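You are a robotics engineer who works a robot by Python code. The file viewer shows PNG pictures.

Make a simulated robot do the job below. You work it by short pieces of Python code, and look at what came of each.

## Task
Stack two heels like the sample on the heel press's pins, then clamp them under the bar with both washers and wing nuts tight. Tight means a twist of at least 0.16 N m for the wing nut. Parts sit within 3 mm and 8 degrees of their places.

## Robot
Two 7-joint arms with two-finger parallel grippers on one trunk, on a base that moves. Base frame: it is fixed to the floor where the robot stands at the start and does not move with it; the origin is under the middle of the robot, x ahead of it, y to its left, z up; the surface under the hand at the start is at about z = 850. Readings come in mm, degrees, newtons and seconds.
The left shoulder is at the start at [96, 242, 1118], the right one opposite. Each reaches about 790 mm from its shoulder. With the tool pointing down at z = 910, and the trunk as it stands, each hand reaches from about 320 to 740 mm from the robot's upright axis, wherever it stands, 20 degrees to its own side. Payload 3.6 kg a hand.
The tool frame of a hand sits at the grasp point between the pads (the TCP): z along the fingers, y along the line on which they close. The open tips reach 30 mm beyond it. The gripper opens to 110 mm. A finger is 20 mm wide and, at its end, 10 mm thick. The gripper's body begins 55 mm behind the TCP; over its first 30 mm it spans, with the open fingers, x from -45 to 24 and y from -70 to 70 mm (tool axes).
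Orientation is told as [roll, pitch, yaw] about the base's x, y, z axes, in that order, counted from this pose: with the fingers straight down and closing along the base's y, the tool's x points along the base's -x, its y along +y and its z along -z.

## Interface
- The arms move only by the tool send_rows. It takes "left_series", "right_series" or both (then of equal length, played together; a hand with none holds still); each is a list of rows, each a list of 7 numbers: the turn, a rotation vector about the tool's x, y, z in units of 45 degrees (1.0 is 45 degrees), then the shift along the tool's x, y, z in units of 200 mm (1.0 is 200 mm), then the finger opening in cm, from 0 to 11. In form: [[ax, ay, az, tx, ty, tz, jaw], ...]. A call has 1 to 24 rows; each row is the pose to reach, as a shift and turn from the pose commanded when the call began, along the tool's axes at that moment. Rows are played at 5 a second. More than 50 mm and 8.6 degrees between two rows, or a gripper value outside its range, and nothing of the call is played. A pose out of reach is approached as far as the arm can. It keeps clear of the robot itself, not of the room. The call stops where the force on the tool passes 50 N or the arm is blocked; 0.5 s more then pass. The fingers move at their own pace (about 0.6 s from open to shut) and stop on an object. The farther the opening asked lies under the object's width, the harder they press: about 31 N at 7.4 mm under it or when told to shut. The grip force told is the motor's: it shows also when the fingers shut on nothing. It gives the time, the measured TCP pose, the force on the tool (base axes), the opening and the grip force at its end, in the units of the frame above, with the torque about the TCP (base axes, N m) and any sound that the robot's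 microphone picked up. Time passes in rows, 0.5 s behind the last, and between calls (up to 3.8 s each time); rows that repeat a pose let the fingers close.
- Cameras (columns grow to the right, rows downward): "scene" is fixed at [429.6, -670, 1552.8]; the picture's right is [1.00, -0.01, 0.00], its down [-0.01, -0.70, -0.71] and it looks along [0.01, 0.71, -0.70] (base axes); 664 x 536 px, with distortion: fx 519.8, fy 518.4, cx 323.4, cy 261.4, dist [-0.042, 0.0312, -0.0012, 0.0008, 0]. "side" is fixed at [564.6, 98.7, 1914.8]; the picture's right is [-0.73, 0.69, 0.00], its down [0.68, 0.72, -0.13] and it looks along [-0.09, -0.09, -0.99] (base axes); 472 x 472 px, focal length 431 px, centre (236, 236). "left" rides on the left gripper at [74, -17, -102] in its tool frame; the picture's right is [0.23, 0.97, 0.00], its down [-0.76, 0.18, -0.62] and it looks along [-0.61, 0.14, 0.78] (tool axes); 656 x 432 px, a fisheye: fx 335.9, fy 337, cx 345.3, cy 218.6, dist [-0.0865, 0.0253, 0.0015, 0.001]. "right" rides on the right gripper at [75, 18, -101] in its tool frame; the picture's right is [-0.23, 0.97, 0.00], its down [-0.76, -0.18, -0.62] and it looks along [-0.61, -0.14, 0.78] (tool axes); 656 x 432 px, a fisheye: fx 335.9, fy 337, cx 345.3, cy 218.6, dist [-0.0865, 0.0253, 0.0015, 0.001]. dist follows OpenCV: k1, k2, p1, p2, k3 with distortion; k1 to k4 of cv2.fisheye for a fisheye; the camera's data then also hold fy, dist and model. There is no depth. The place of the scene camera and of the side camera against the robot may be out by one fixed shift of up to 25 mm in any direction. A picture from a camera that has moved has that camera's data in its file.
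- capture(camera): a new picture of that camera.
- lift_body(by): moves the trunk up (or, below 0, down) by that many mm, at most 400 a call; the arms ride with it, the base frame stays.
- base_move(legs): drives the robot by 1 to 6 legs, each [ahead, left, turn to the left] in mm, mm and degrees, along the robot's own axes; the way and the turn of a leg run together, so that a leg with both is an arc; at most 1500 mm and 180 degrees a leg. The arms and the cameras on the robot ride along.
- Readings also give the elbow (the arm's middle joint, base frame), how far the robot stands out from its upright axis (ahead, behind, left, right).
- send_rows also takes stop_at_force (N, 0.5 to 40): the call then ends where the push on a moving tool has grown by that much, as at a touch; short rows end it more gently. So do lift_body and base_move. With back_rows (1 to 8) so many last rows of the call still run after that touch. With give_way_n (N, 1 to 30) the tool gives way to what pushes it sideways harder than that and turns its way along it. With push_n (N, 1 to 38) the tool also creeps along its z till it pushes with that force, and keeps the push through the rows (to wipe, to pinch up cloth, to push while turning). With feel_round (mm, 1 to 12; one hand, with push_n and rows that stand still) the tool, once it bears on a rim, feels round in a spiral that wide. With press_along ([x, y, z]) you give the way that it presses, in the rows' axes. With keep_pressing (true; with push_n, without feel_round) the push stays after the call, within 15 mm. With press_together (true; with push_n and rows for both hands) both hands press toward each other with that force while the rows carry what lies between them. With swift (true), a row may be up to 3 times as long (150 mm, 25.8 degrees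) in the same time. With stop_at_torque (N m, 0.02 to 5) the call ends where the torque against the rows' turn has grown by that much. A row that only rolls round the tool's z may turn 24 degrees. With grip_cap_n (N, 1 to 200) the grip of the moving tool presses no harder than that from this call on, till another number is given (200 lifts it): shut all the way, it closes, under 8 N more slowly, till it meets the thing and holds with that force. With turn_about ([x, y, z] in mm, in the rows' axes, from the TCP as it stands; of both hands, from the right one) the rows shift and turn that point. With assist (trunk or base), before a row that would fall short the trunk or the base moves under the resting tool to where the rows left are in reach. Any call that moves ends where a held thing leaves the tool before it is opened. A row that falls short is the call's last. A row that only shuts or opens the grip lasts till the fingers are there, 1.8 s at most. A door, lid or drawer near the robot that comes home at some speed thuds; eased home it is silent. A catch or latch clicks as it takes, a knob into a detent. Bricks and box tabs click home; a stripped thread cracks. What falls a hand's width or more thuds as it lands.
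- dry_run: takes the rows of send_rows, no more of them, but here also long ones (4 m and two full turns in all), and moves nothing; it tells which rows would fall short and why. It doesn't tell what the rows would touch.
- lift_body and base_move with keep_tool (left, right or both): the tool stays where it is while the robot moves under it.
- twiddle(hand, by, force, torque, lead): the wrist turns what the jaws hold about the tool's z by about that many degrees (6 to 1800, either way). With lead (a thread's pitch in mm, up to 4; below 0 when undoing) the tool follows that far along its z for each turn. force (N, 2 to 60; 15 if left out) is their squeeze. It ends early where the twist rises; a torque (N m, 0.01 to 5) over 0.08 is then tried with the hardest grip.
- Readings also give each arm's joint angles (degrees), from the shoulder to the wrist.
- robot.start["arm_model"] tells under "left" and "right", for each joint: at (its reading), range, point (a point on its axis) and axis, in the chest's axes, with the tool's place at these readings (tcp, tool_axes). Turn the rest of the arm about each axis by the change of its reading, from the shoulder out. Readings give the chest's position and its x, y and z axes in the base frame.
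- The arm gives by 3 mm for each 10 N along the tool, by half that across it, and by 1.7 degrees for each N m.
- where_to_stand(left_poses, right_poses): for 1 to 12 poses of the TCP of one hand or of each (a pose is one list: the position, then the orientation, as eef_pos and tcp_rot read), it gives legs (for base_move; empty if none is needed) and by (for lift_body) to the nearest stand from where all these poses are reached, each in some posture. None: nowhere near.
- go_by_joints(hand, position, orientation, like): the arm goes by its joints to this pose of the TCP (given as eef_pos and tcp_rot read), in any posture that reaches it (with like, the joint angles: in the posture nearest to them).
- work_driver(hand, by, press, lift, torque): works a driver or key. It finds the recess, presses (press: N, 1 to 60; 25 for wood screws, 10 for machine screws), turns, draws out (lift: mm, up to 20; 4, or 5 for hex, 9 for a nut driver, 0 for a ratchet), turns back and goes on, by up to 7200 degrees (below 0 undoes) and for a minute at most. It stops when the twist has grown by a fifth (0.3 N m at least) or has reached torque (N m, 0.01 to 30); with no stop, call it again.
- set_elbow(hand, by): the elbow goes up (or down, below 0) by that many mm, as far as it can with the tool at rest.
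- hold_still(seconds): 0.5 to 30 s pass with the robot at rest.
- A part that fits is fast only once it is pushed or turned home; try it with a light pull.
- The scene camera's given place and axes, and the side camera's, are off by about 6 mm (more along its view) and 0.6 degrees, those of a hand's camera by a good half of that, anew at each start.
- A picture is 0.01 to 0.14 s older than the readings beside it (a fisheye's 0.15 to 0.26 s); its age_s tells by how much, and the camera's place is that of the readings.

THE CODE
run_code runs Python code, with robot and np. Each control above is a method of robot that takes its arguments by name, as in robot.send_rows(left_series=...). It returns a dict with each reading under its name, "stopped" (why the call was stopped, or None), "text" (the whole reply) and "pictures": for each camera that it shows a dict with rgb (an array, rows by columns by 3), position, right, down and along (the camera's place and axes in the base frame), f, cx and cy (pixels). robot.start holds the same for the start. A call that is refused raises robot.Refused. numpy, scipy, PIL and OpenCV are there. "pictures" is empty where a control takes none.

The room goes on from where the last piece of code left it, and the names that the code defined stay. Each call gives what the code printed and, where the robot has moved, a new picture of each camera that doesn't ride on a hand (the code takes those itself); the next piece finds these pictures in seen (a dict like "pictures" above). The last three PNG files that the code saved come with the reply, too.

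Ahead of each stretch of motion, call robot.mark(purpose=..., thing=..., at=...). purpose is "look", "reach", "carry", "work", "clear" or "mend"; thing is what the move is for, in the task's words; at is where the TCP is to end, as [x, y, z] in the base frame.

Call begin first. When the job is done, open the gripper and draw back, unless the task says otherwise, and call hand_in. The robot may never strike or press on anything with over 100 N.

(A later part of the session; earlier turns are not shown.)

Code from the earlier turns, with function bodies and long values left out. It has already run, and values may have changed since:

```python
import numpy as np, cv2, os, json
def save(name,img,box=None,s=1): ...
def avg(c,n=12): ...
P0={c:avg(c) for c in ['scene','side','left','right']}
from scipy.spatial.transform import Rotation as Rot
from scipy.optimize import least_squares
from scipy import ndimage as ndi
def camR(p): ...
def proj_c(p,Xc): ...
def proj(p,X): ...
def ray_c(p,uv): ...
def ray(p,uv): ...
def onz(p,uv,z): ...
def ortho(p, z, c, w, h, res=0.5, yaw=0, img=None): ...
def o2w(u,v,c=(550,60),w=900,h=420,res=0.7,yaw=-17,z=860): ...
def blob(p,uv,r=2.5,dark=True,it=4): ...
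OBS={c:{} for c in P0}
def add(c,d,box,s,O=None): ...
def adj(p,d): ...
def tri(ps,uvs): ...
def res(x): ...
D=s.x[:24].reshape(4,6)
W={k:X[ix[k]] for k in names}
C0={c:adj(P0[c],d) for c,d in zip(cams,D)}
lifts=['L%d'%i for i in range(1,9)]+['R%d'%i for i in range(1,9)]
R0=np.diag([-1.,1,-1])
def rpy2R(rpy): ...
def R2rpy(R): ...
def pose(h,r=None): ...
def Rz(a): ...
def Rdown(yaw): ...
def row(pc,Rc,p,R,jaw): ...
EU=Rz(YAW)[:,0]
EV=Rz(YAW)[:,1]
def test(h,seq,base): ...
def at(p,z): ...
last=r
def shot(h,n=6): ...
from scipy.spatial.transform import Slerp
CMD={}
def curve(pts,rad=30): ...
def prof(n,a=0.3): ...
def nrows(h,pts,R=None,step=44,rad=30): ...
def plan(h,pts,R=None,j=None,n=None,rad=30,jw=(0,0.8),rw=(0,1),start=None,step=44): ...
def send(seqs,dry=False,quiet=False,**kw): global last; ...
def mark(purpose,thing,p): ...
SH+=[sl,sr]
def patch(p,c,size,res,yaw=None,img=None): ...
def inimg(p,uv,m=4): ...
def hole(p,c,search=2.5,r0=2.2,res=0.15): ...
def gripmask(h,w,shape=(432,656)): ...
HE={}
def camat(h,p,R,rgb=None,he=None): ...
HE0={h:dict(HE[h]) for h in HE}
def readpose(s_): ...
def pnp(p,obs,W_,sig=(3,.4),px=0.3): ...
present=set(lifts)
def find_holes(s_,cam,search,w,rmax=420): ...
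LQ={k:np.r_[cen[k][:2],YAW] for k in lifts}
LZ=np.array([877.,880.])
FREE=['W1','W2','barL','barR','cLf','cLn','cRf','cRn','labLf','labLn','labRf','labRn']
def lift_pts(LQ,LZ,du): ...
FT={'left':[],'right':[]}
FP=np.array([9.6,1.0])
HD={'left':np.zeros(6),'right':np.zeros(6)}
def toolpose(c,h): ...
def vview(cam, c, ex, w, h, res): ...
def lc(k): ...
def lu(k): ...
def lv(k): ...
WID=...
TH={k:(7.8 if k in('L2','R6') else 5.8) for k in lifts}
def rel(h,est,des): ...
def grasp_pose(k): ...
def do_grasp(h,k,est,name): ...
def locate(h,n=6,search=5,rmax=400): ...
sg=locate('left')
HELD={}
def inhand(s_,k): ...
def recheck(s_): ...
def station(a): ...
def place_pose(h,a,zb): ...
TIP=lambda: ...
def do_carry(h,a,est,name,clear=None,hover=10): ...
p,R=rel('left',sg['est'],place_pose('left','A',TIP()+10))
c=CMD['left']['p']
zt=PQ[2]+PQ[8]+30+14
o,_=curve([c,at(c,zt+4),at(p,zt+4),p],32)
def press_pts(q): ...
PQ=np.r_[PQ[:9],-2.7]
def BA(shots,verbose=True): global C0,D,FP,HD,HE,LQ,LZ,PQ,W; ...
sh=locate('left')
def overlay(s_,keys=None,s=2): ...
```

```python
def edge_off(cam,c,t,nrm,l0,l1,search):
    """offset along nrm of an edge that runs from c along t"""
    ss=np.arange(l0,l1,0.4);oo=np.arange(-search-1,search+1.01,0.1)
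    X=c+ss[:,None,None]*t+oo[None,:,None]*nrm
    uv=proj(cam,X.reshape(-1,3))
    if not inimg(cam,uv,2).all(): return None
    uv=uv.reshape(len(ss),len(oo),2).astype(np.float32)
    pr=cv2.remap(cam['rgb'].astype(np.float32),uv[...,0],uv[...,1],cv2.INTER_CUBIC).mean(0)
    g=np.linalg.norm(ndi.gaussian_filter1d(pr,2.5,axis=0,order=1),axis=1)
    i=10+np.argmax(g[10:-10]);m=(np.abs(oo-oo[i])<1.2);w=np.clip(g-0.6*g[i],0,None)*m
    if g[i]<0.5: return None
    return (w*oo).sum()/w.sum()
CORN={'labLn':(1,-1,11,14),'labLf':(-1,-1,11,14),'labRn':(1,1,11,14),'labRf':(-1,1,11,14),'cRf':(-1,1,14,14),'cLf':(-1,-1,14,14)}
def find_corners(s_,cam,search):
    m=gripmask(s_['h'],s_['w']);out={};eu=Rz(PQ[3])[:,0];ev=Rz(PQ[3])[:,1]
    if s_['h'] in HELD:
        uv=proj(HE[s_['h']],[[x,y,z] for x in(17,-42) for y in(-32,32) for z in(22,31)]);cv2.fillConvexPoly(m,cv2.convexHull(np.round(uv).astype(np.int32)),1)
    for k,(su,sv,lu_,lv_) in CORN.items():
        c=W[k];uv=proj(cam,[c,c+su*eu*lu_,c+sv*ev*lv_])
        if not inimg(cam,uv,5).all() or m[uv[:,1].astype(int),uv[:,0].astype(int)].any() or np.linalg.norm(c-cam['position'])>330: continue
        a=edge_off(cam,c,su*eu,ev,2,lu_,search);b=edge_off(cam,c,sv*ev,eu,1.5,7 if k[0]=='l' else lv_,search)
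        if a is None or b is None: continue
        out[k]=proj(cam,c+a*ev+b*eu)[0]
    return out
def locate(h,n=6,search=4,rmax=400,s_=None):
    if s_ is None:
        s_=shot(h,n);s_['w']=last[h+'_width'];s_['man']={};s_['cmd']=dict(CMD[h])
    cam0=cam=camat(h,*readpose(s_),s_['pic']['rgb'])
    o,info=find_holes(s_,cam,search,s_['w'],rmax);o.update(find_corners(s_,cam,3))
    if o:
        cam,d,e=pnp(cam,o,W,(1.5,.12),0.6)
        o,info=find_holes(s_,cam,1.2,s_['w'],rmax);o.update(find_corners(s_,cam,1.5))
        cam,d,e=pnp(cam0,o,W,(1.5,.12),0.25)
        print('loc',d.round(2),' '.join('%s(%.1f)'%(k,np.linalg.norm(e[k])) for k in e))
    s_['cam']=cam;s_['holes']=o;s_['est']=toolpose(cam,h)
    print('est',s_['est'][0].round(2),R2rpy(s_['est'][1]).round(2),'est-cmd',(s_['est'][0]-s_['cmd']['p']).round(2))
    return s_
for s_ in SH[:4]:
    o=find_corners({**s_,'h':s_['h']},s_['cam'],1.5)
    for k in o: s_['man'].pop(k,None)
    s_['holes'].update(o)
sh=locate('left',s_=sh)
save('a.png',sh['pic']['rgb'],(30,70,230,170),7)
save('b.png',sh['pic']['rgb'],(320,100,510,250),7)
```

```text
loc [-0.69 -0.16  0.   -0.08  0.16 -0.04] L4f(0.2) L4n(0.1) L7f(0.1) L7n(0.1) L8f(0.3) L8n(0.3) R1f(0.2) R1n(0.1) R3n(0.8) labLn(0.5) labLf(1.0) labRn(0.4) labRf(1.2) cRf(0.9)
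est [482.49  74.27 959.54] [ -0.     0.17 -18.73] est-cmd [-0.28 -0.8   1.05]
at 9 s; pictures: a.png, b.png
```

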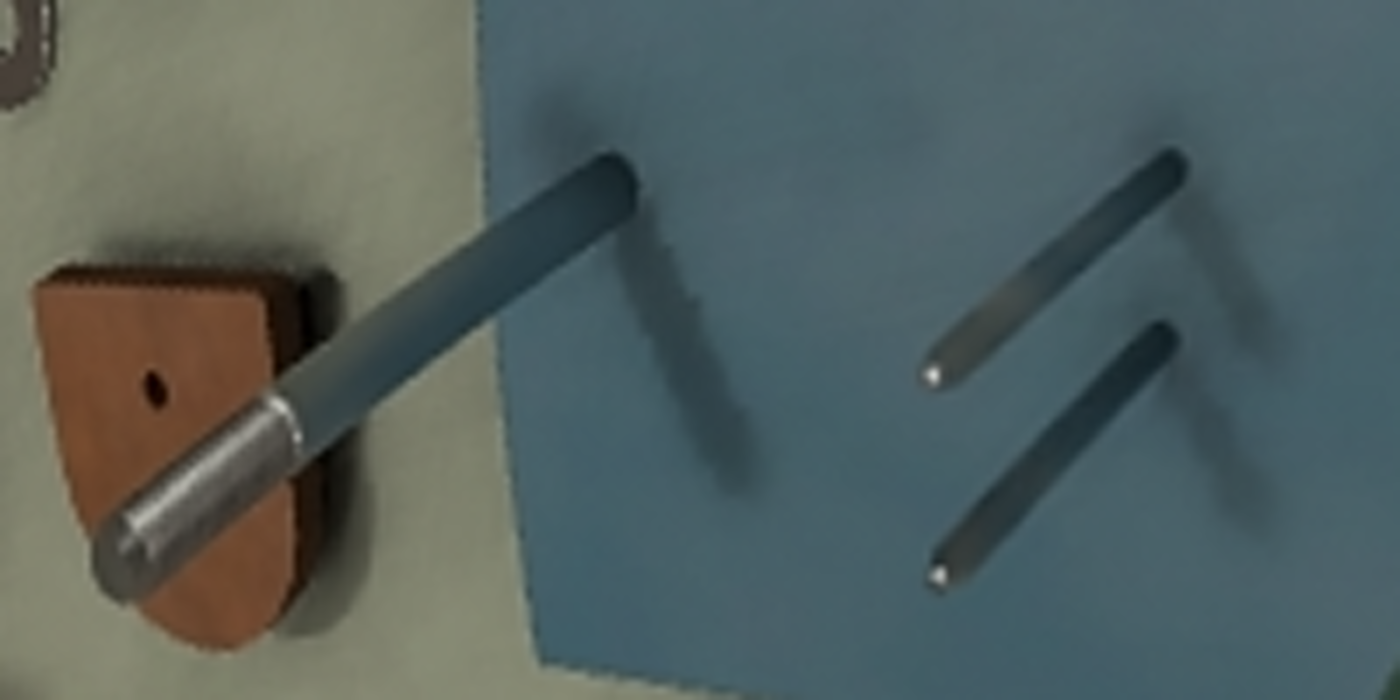

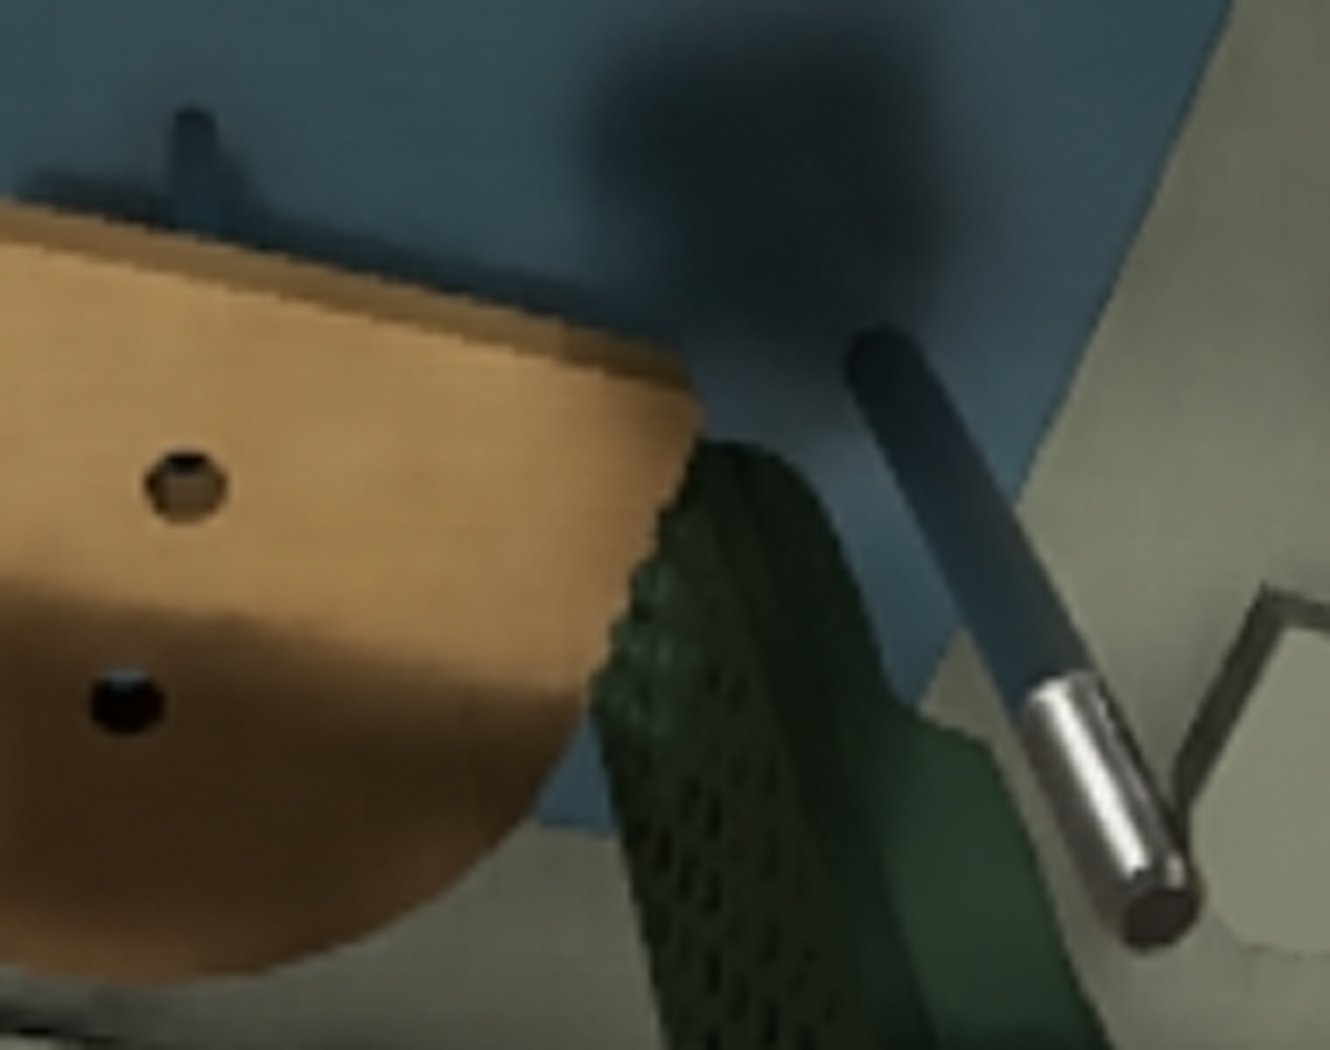

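```python
add(None,dict(PRb=(607,181),PRt=(122,570),Bnb=(1170,167),Bnt=(932,375),Bfb=(1161,338),Bft=(938,574)),(30,70),7,sh['man'])
add(None,dict(Anb=(192,129),PLb=(886,364),PLt=(1157,912)),(320,100),7,sh['man'])
SH.append(sh);BA(SH);inhand(sg,'L5')
STACK={'A':0.,'B':0.}
def do_insert(h,a,est,name,extra=0.0,force=8):
    k=HELD[h]['k'];zb=PQ[2]+STACK[a]-extra
    p1,R=rel(h,est,place_pose(h,a,TIP()+4));p2,_=rel(h,est,place_pose(h,a,zb))
    print('corr',(p1-CMD[h]['p']).round(2),'down to',p2.round(1))
    j=CMD[h]['j'];L_=p1[2]-p2[2];n=max(1,int(np.ceil(L_/5)))
    seq=[dict(p=p1,R=R,j=j)]+[dict(p=p1+(p2-p1)*(i+1)/n,R=R,j=j) for i in range(n)]
    mark('carry',name,p2)
    return send({h:seq},stop_at_force=force)
r=do_insert('left','A',sh['est'],'largest tan lift',extra=-0.8)
s2=locate('left');recheck(s2)
save('a.png',overlay(s2))
```

```text
rms 0.7796924849457675 press [473.75  26.83 873.87 -18.85   8.48  47.88  46.34 114.8   77.44  -2.55] LZ [873.94 876.2 ] fp [9.61 1.3 ]
{'left': array([-0.68, -0.03,  0.53,  0.06, -0.37, -0.01]), 'right': array([-6.32, -5.25,  0.64, -0.03,  0.37, -0.05])}
[[-0.54  0.99  0.44 -0.07  0.03 -0.04]
 [ 0.21  0.15 -0.11  0.05 -0.03 -0.03]
 [ 0.89  0.75  0.13 -0.04  0.03  0.04]
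 [ 1.73  1.24 -0.66  0.01  0.05  0.09]
 [-1.21 -1.5   0.06 -0.01 -0.1   0.06]
 [ 0.09 -0.33  0.5   0.   -0.03 -0.  ]
 [ 0.08 -0.76 -0.12  0.09 -0.04 -0.04]
 [-0.73 -0.52 -0.25 -0.01  0.05 -0.01]]
0 med 0.25 {'PRt': 0.7, 'labRf': 0.7}
1 med 0.27 {'Ant': 0.7, 'labRn': 0.7, 'labLn': 0.9}
2 med 0.16 {'cLn': 0.8, 'labRf': 0.7, 'barR': 0.9}
3 med 0.20 {'PLt': 1.2, 'PRb': 0.6, 'labRf': 0.7, 'labLf': 0.7}
4 med 0.14 {'W1': 1.2}
5 med 0.07 {}
6 med 0.15 {'Afb': 0.9, 'Aft': 0.8}
7 med 0.18 {'PRb': 1.0, 'PRt': 1.3, 'Anb': 0.6, 'PLb': 0.8, 'PLt': 0.7}
 hole n [ 1.42 -0.26 24.  ] 2.5 0.05 hole f [-15.46  -0.35  23.98] 2.49 0.05 len 16.89 ang -0.33
corr [ 0.02  0.62 -5.42] down to [482.8  75.7 903.5]
t 11.9 stopped: None [("left joints allow a turn about the tool's z of", [320.0, -100.0])]
  left [483.3, 75.2, 905.1] [-0.3, 0.0, -18.8] cmd [482.8  75.7 903.5] F [-0.9, -3.1, 0.0] w 59.0 g 27.9
loc [-0.28  0.23  2.34 -0.02  0.07  0.05] L3f(0.4) L3n(0.0) L4f(0.1) L4n(0.0) L8f(0.1) L8n(0.1) R1f(0.1) R1n(0.1) R3f(3.1) labLn(0.1) labLf(0.3) labRn(0.2) labRf(0.3) cRf(0.1)
est [483.08  75.7  906.92] [ -0.43   0.02 -18.75] est-cmd [0.3  0.01 3.38]
 held shift [[-0.02, -0.05, 0.0], [0.33, -1.63, -0.0]]
at 12 s; pictures: scene, side, a.png
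```

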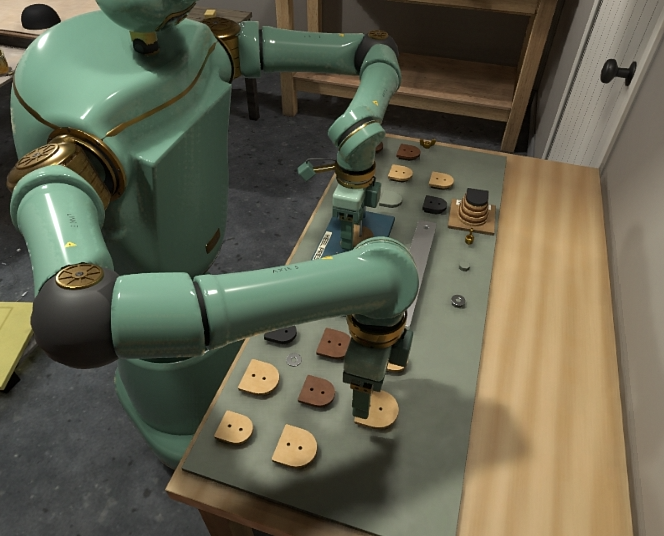

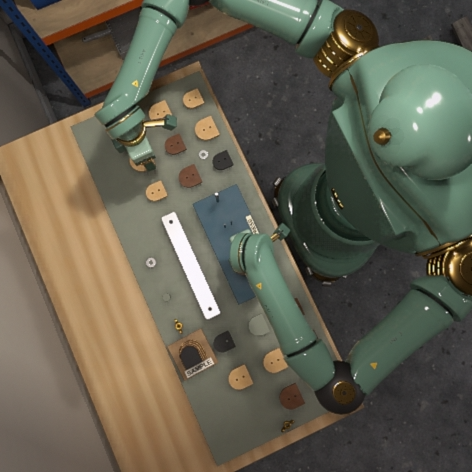

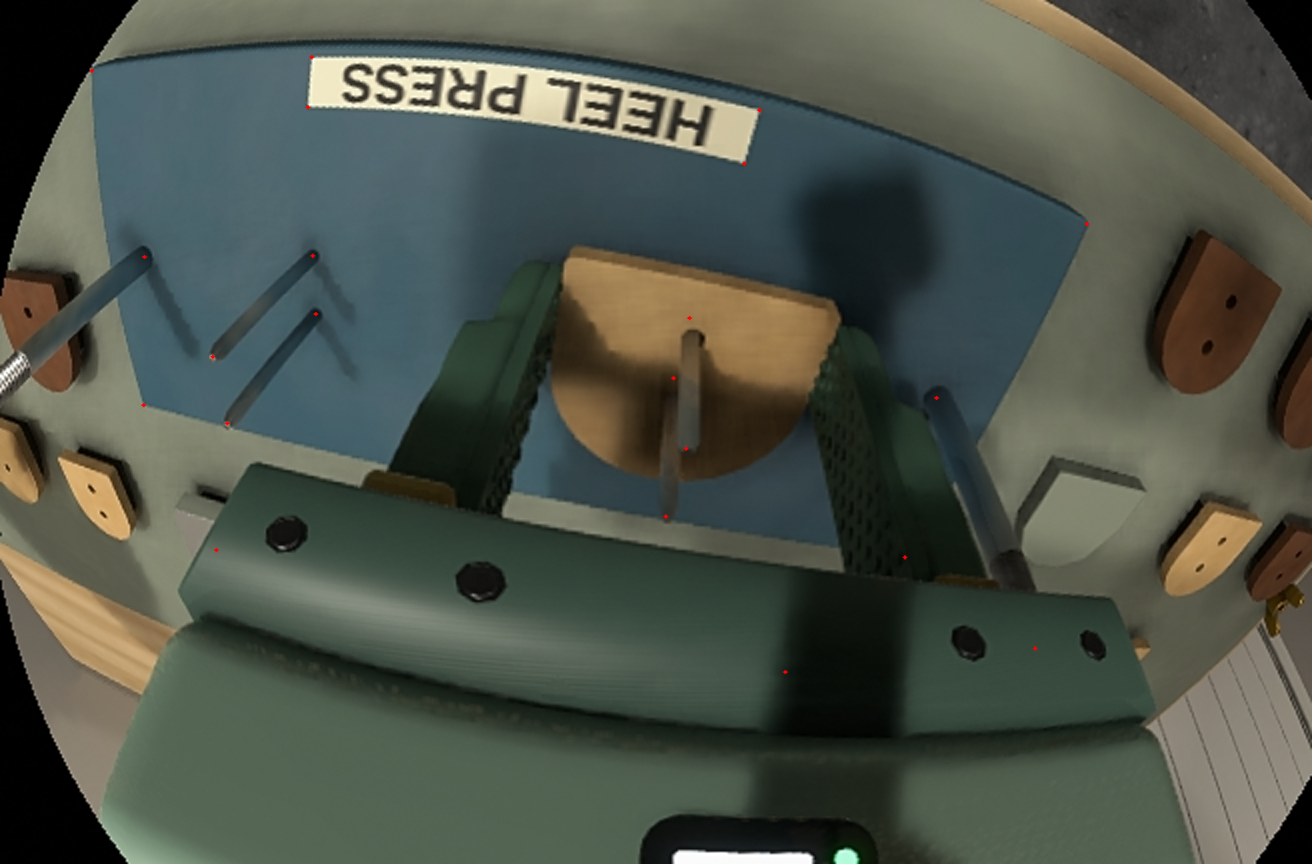

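```python
s3=locate('left')
print(s3['pic']['age_s'],s3['pic']['position'],s2['pic']['position'],s2['pic']['age_s'])
p,R=s3['est'];H_=HELD['left']
for e in 'nf':
    q=p+R@H_[e]-W['A'+e+'b'];print(e,(q@EU).round(2),(q@EV).round(2),q[2].round(2))
save('a.png',s3['pic']['rgb'],(260,110,440,270),6)
```

```text
loc [-0.29  0.23  2.34 -0.02  0.07  0.05] L3f(0.4) L3n(0.0) L4f(0.1) L4n(0.0) L8f(0.1) L8n(0.1) R1f(0.1) R1n(0.1) R3f(3.2) labLn(0.1) labLf(0.3) labRn(0.2) labRf(0.3) cRf(0.1)
est [483.08  75.7  906.92] [ -0.43   0.02 -18.75] est-cmd [0.3  0.01 3.38]
0.186 [ 408.3   84.1 1006.3] [ 408.3   84.1 1006.3] 0.186
n 0.1 0.95 9.05
f 0.03 0.88 9.06
at 12 s; pictures: a.png
```

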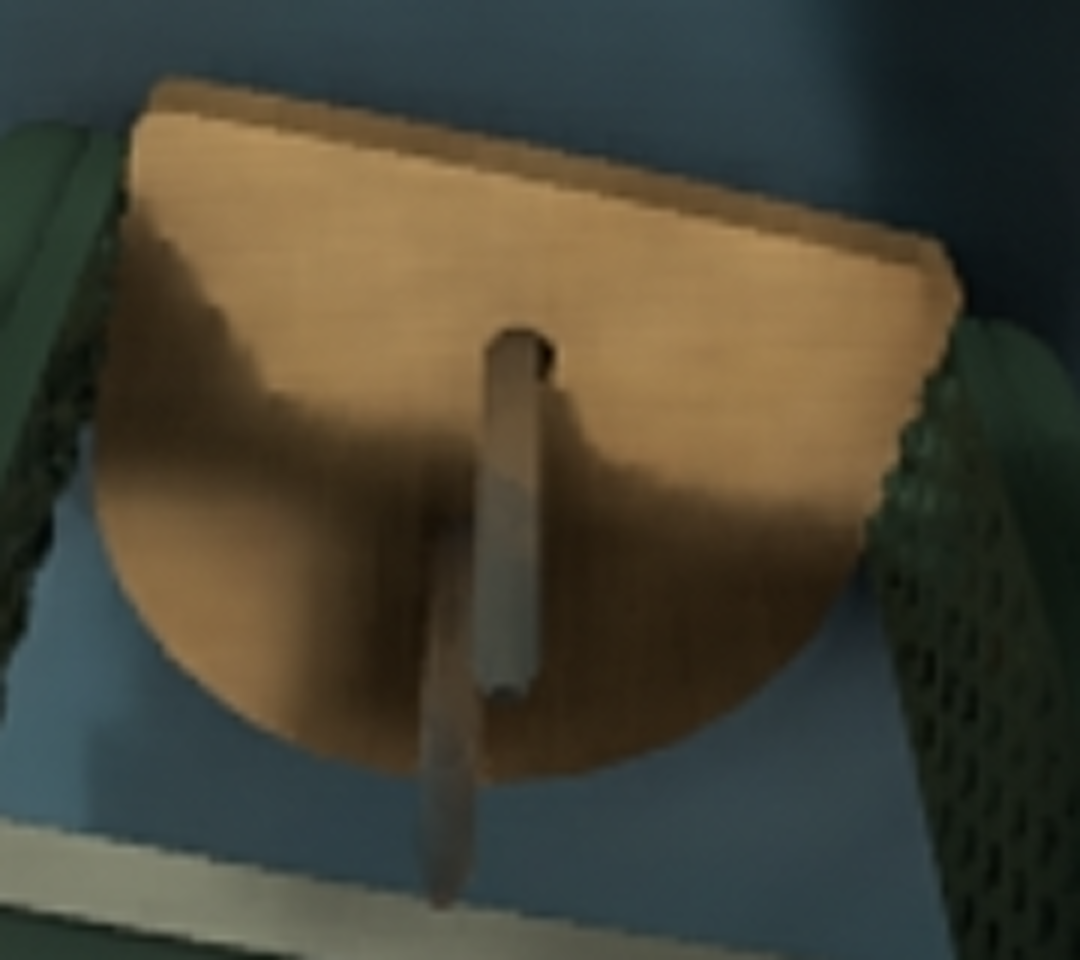

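```python
NAME={k:n for ks,n in ((('L5','R2'),'tan lift 1 (largest)'),(('L6','L7'),'brown lift 2'),(('R5','R7'),'tan lift 3'),(('L3','R3'),'brown lift 4'),(('L1','L4'),'tan lift 5'),(('L8','R4'),'brown lift 6'),(('R1','R8'),'tan lift 7'),(('L2','R6'),'black top piece')) for k in ks}
OFF={'left':np.array([-0.3,-0.4,1.1]),'right':np.array([0.3,0.6,-0.4])}
def do_release(h,a):
    k=HELD[h]['k'];mark('clear',NAME[k],CMD[h]['p'])
    r=send({h:[dict(CMD[h],j=WID[k]+8)]});STACK[a]+=TH[k];HELD.pop(h);return r
def over_z(): return PQ[2]+PQ[8]+30+16
def do_reach(h,k,hover=38):
    p,R=grasp_pose(k);p=p+[0,0,hover]-OFF[h];c=CMD[h]['p'];zt=over_z()
    Rc=Rz(R2rpy(R)[2]-PQ[3])@CMD[h]['R']
    seq=plan(h,[at(c,zt),at(p,zt),p],Rc,WID[k]+14,rad=40,jw=(0.3,0.8))
    t=send({h:seq},dry=True)
    if 'every row' not in t: print(t);raise Exception(t)
    mark('reach',NAME[k],p);return send({h:seq})
do_release('left','A')
s4=locate('left')
save('a.png',s4['pic']['rgb'],(230,100,470,280),5)
do_reach('left','L7')
sL=locate('left')
save('b.png',sL['pic']['rgb'],s=2)
```

```text
t 13.2 stopped: None [('left_mean force', [-0.08, -0.38, -0.03]), ('right_mean force', [-0.27, 0.07, 0.08]), ("left joints allow a turn about the tool's z of", [320.0, -100.0])]
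  left [483.2, 75.7, 905.2] [-0.3, -0.1, -18.2] cmd [482.8  75.7 903.5] F [-0.3, -0.7, 1.0] w 68.8 g 0.0
loc [ 0.3   0.43  0.38 -0.12  0.07 -0.04] L3n(0.5) L4f(0.0) L8f(0.0) L8n(0.1) R1f(0.4) R1n(0.4) labLn(0.1) labLf(0.3) labRn(0.0) labRf(0.4) cRf(0.1)
est [483.34  76.35 905.4 ] [ -0.45  -0.03 -18.23] est-cmd [0.55 0.66 1.86]
t 16.1 stopped: None [("left joints allow a turn about the tool's z of", [300.0, -70.0])]
  left [504.1, 323.0, 935.2] [-0.1, -0.3, -18.2] cmd [506.  323.1 934.7] F [-0.2, 0.7, -0.3] w 71.1 g 0.0
loc [ 1.1  -1.36  3.07  0.06 -0.07 -0.01] L4n(0.1) L6f(0.2) L6n(0.1) L7f(0.0) L7n(0.0) L8f(0.1) L8n(0.2) labLf(0.1)
est [505.3  322.28 938.54] [  0.03  -0.27 -18.24] est-cmd [-0.75 -0.82  3.8 ]
at 16 s; pictures: scene, side, a.png, b.png
```

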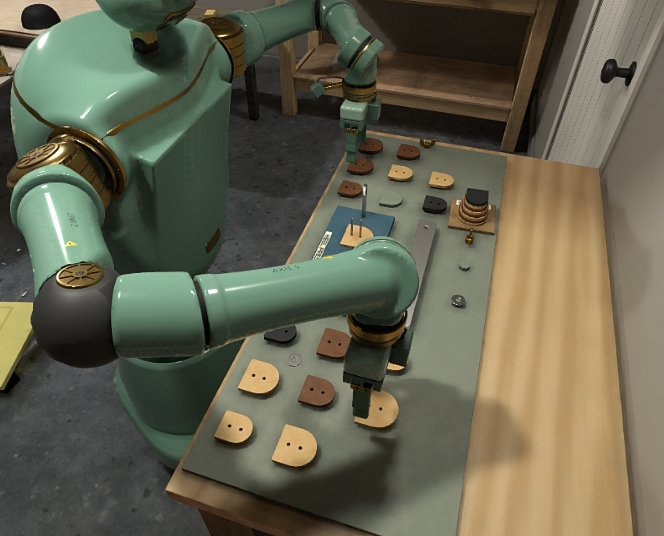

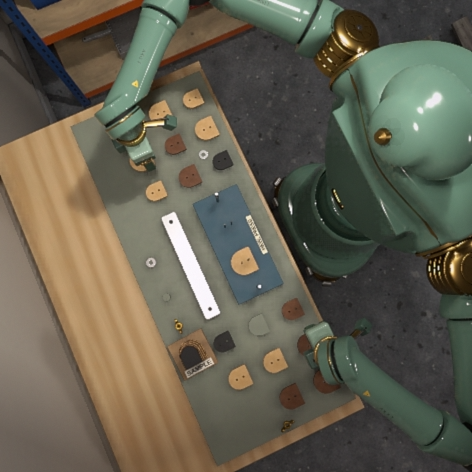

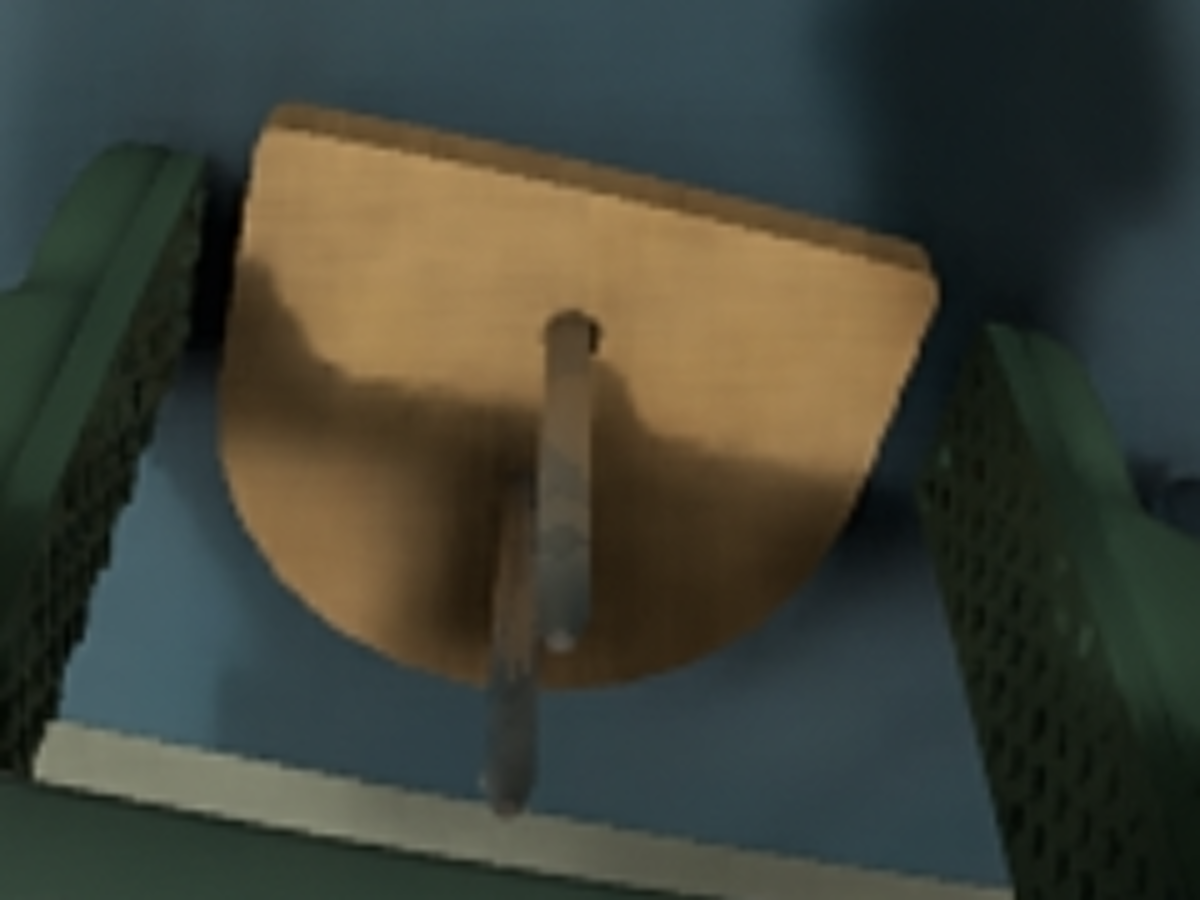

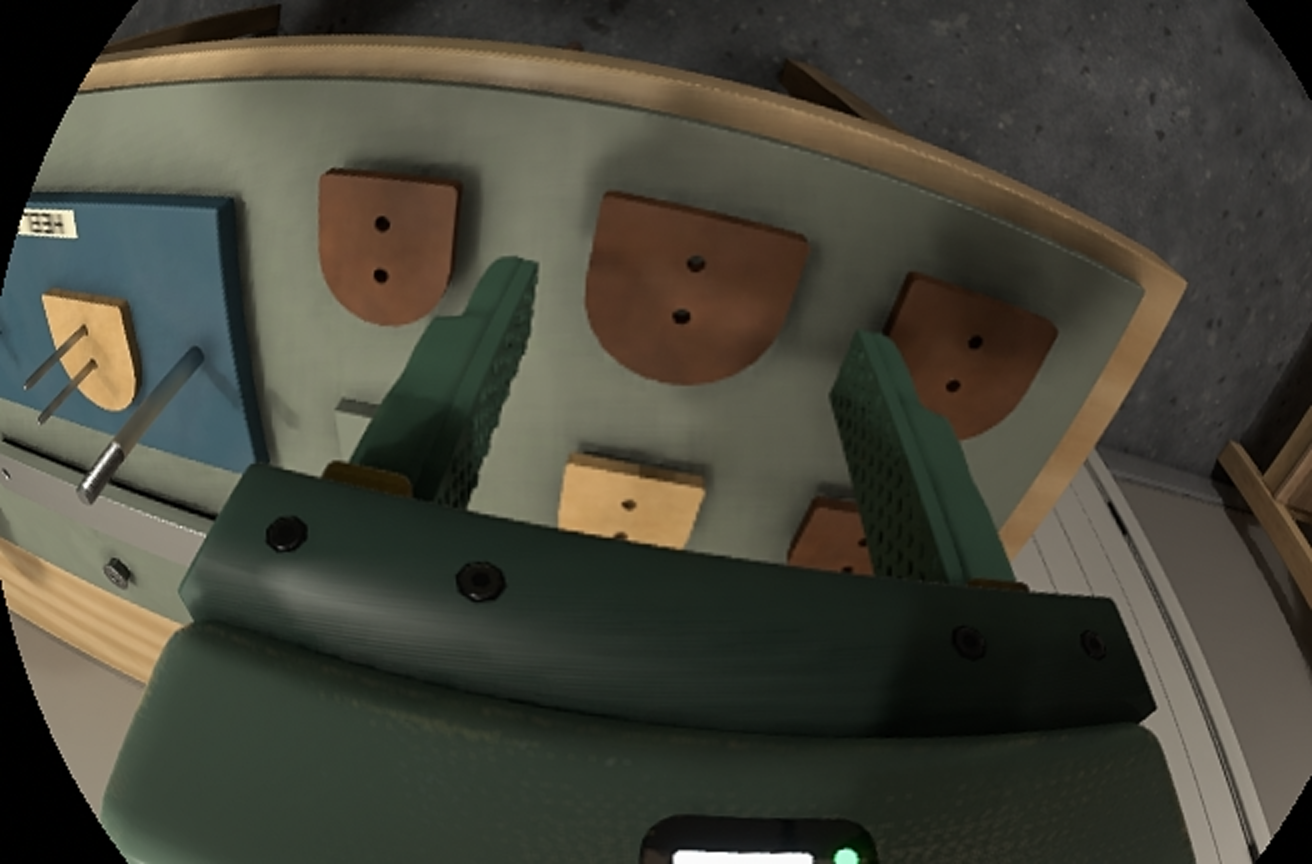

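```python
def vprof(L,step=44,n=None):
    """row fractions: quick start, cruise, and a soft end so that the arm has settled for the picture"""
    def mk(n):
        w=np.ones(n)
        for i,a in enumerate([0.3,0.7]):
            if i<n: w[i]=min(w[i],a)
        for i,a in enumerate([0.018,0.16,0.45,0.8]):
            if i<n: w[n-1-i]=min(w[n-1-i],a)
        return w/w.sum()
    if n is None:
        n=4
        while (mk(n)*L).max()>step: n+=1
    return np.cumsum(mk(n))
def plan(h,pts,R=None,j=None,n=None,rad=30,jw=(0,0.8),rw=(0,1),start=None,step=45):
    c=CMD[h] if start is None else start
    R=c['R'] if R is None else R;j=c['j'] if j is None else j
    out,s=curve([c['p']]+list(pts),rad)
    ang=np.degrees(Rot.from_matrix(c['R'].T@R).magnitude())/(rw[1]-rw[0])
    f=vprof(max(s[-1],ang/8.2*step),step,n);sl_=Slerp([0,1],Rot.from_matrix([c['R'],R]));seq=[]
    for x in f:
        p=np.array([np.interp(x*s[-1],s,out[:,i]) for i in range(3)])
        jj=c['j']+(j-c['j'])*np.clip((x-jw[0])/(jw[1]-jw[0]),0,1)
        seq.append(dict(p=p,R=sl_(np.clip((x-rw[0])/(rw[1]-rw[0]),0,1)).as_matrix(),j=jj))
    return seq
def do_grasp(h,k,est,name):
    p,R=rel(h,est,grasp_pose(k));c=CMD[h];j=c['j']
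    mark('reach',name,p)
    dz=c['p'][2]-p[2];f=[0.3,0.7,0.93,1.0];g=[0.7,1,1,1];sl_=Slerp([0,1],Rot.from_matrix([c['R'],R]))
    seq=[dict(p=np.r_[c['p'][:2]+(p-c['p'])[:2]*b,c['p'][2]-dz*a],R=sl_(b).as_matrix(),j=j+(WID[k]+9-j)*b) for a,b in zip(f,g)]
    seq+=[dict(seq[-1],j=WID[k]-8)]
    return send({h:seq})
sR=SH[5];print(sR['est'][0],sR['cmd']['p'],CMD['right']['p'],last['right_eef_pos'])
do_grasp('right','R2',sR['est'],NAME['R2']);present.discard('R2')
sg=locate('right');inhand(sg,'R2');save('a.png',sg['pic']['rgb'],s=2)
```

```text
[ 486.21779715 -280.06158453  944.65876322] [ 485.59115694 -280.94988721  945.        ] [ 485.59115694 -280.94988721  945.        ] [486.4, -279.6, 944.4]
t 18.1 stopped: None [("right joints allow a turn about the tool's z of", [360.0, 0.0])]
  right [490.3, -284.3, 898.9] [0.1, 0.1, -19.2] cmd [ 488.3 -285.4  898.2] F [0.8, -0.5, 0.1] w 58.9 g 27.5
loc [-0.79 -0.55  0.48 -0.01  0.01 -0.04] R1f(0.0) R1n(0.0) R5f(0.0) R5n(0.0)
est [ 488.27 -285.29  899.39] [  0.05   0.21 -19.25] est-cmd [-0.07  0.15  1.2 ]
 hole n [ 0.89  0.07 25.45] 2.36 0.03 hole f [-16.27   0.07  25.39] 2.25 0.03 len 17.16 ang 0.01
at 18 s; pictures: scene, side, a.png
```

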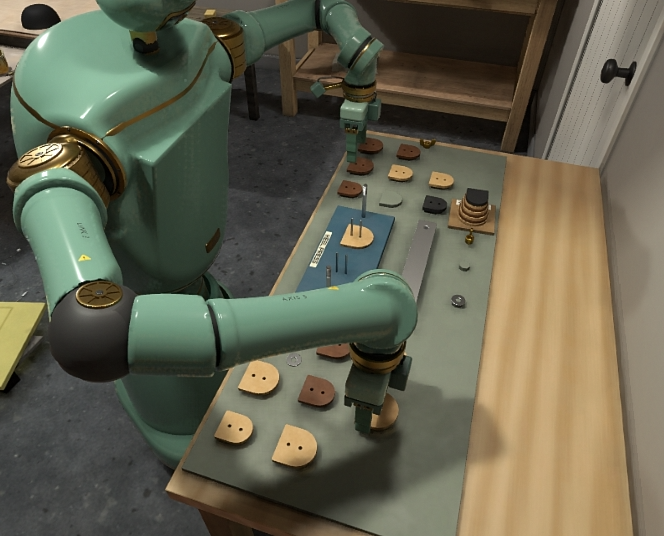

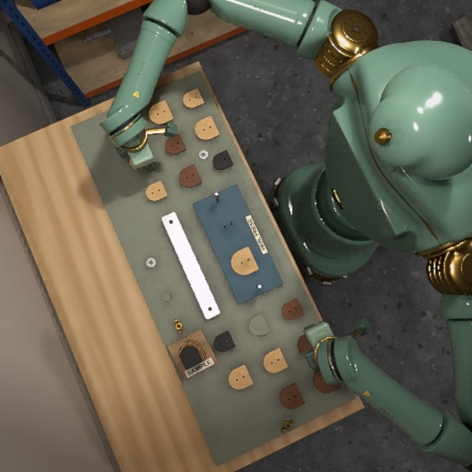

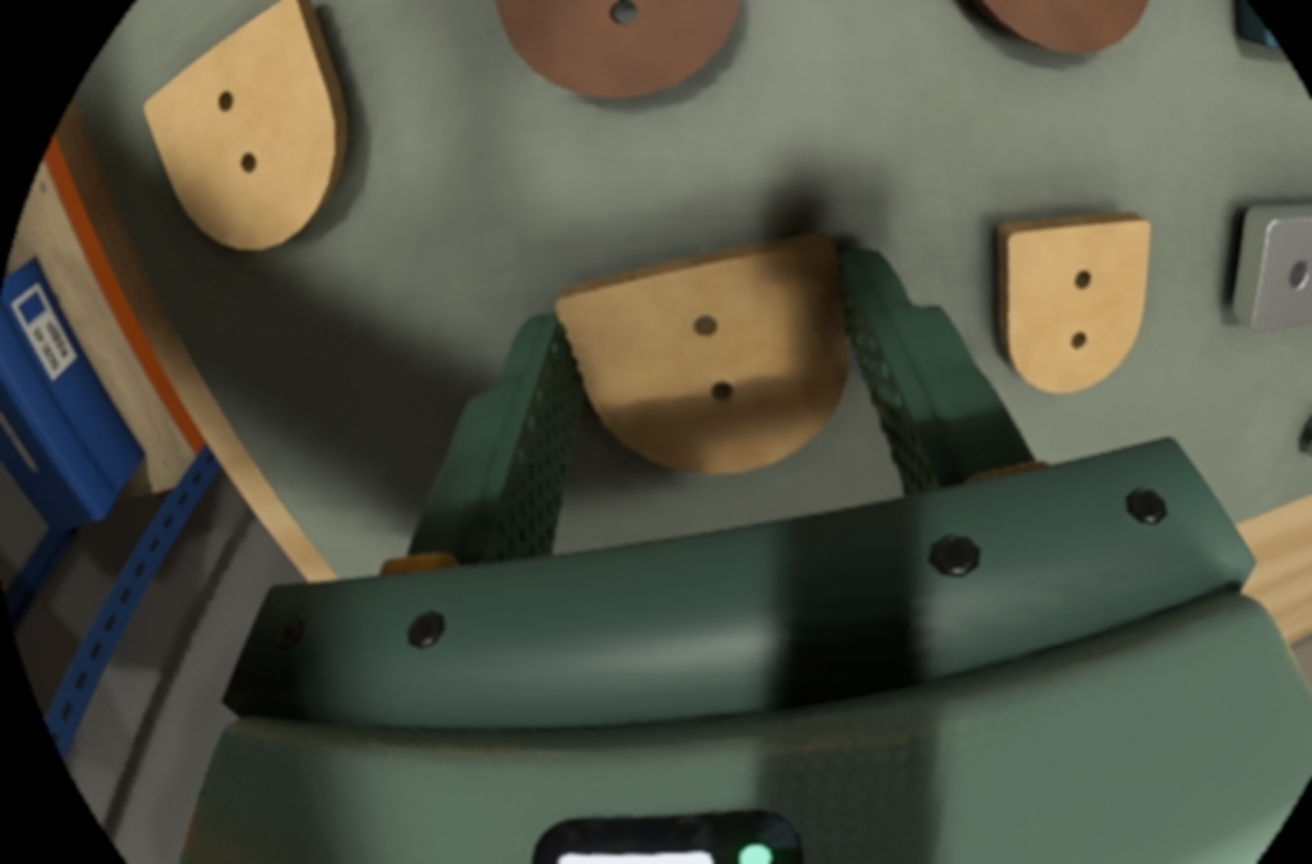

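```python
SH.append(sg);sgR=sg
do_carry('right','B',sg['est'],NAME['R2'])
sh=locate('right');recheck(sh)
save('a.png',overlay(sh))
def err(h,a,s_):
    p,R=s_['est'];H_=HELD[h]
    print(' err',[(e,float(((p+R@H_[e]-W[a+e+'b'])@EU).round(2)),float(((p+R@H_[e]-W[a+e+'b'])@EV).round(2))) for e in 'nf'],'under',round((p+R@H_['n'])[2]-TH[H_['k']],2))
err('right','B',sh)
```

```text
t 20.9 stopped: None [("right joints allow a turn about the tool's z of", [320.0, -50.0])]
  right [451.1, -14.6, 961.1] [-0.1, -0.3, -18.8] cmd [451.  -16.2 960.2] F [0.4, -0.9, -0.6] w 58.9 g 27.9
loc [-0.57 -0.64  0.11 -0.02 -0.03 -0.  ] L2f(0.2) L2n(0.1) R3f(0.2) R3n(0.2) R4f(0.2) R4n(0.2) R6f(0.8) R6n(1.6) R7f(0.1) R7n(0.3) R8f(0.3) R8n(0.3) labLn(0.0) labLf(0.4) labRn(0.0) labRf(0.3) cLf(0.3)
est [450.09 -15.53 962.19] [ -0.12  -0.2  -18.82] est-cmd [-0.96  0.68  1.96]
 held shift [[-0.14, 0.07, 0.0], [-0.12, -0.04, 0.0]]
 err [('n', -1.03, 0.16), ('f', -0.82, 0.17)] under 930.93
at 21 s; pictures: scene, side, a.png
```

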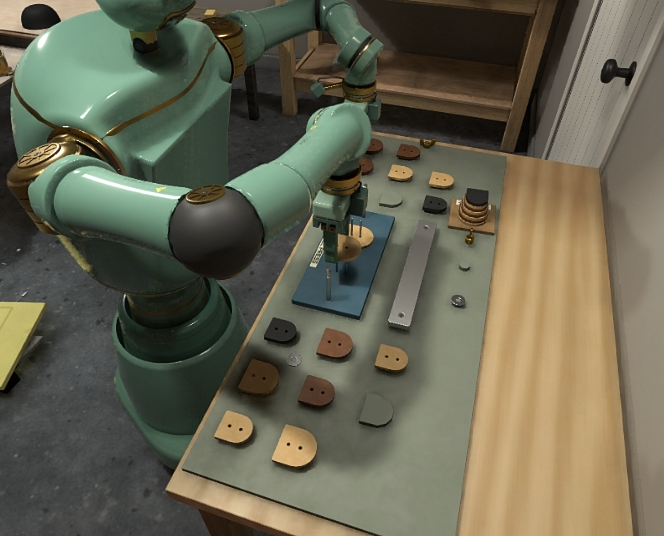

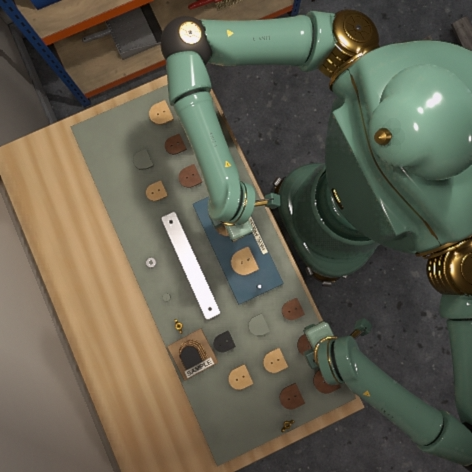

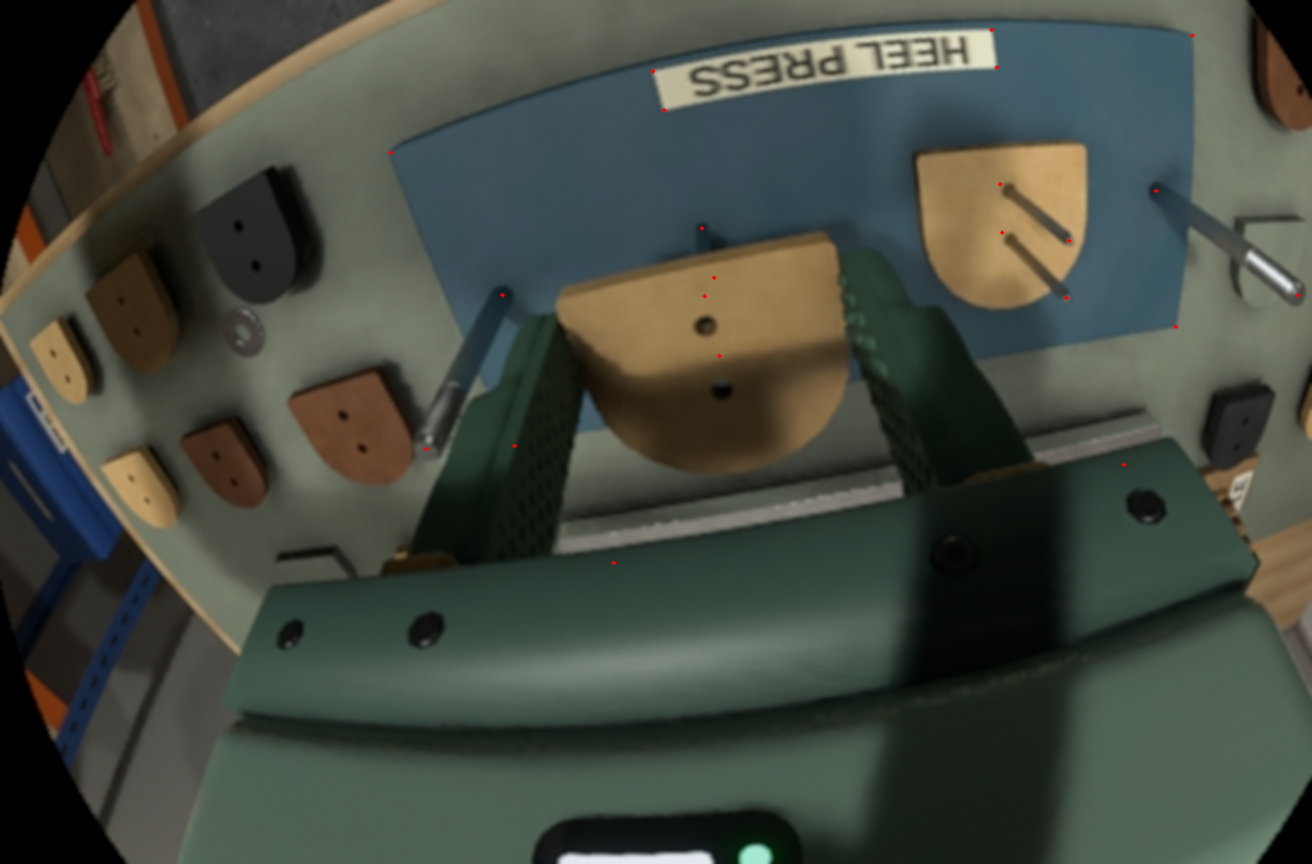

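```python
SH.append(sh)
r=do_insert('right','B',sh['est'],NAME['R2'],extra=0)
s2=locate('right');err('right','B',s2)
save('a.png',s2['pic']['rgb'],(260,100,440,270),6)
```

```text
corr [ 0.89 -0.53 -6.76] down to [451.9 -16.7 903.1]
t 23.8 stopped: None [("right joints allow a turn about the tool's z of", [320.0, -50.0])]
  right [451.3, -15.9, 905.0] [0.0, -0.3, -18.8] cmd [451.9 -16.7 903.1] F [-1.3, -0.2, 2.0] w 58.9 g 27.8
loc [-0.   -0.26  1.46 -0.05  0.03 -0.01] R3f(0.2) R3n(0.2) R4f(0.1) R4n(0.2) R5f(0.1) R5n(0.2) R6f(0.8) R6n(1.6) R7f(0.3) R7n(0.3) labLn(0.1) labLf(0.2) labRn(0.1) labRf(0.4) cLf(0.4)
est [451.34 -16.24 906.59] [ -0.11  -0.17 -18.77] est-cmd [-0.6   0.51  3.47]
 err [('n', 0.37, -0.1), ('f', 0.58, -0.07)] under 875.34
at 24 s; pictures: scene, side, a.png
```

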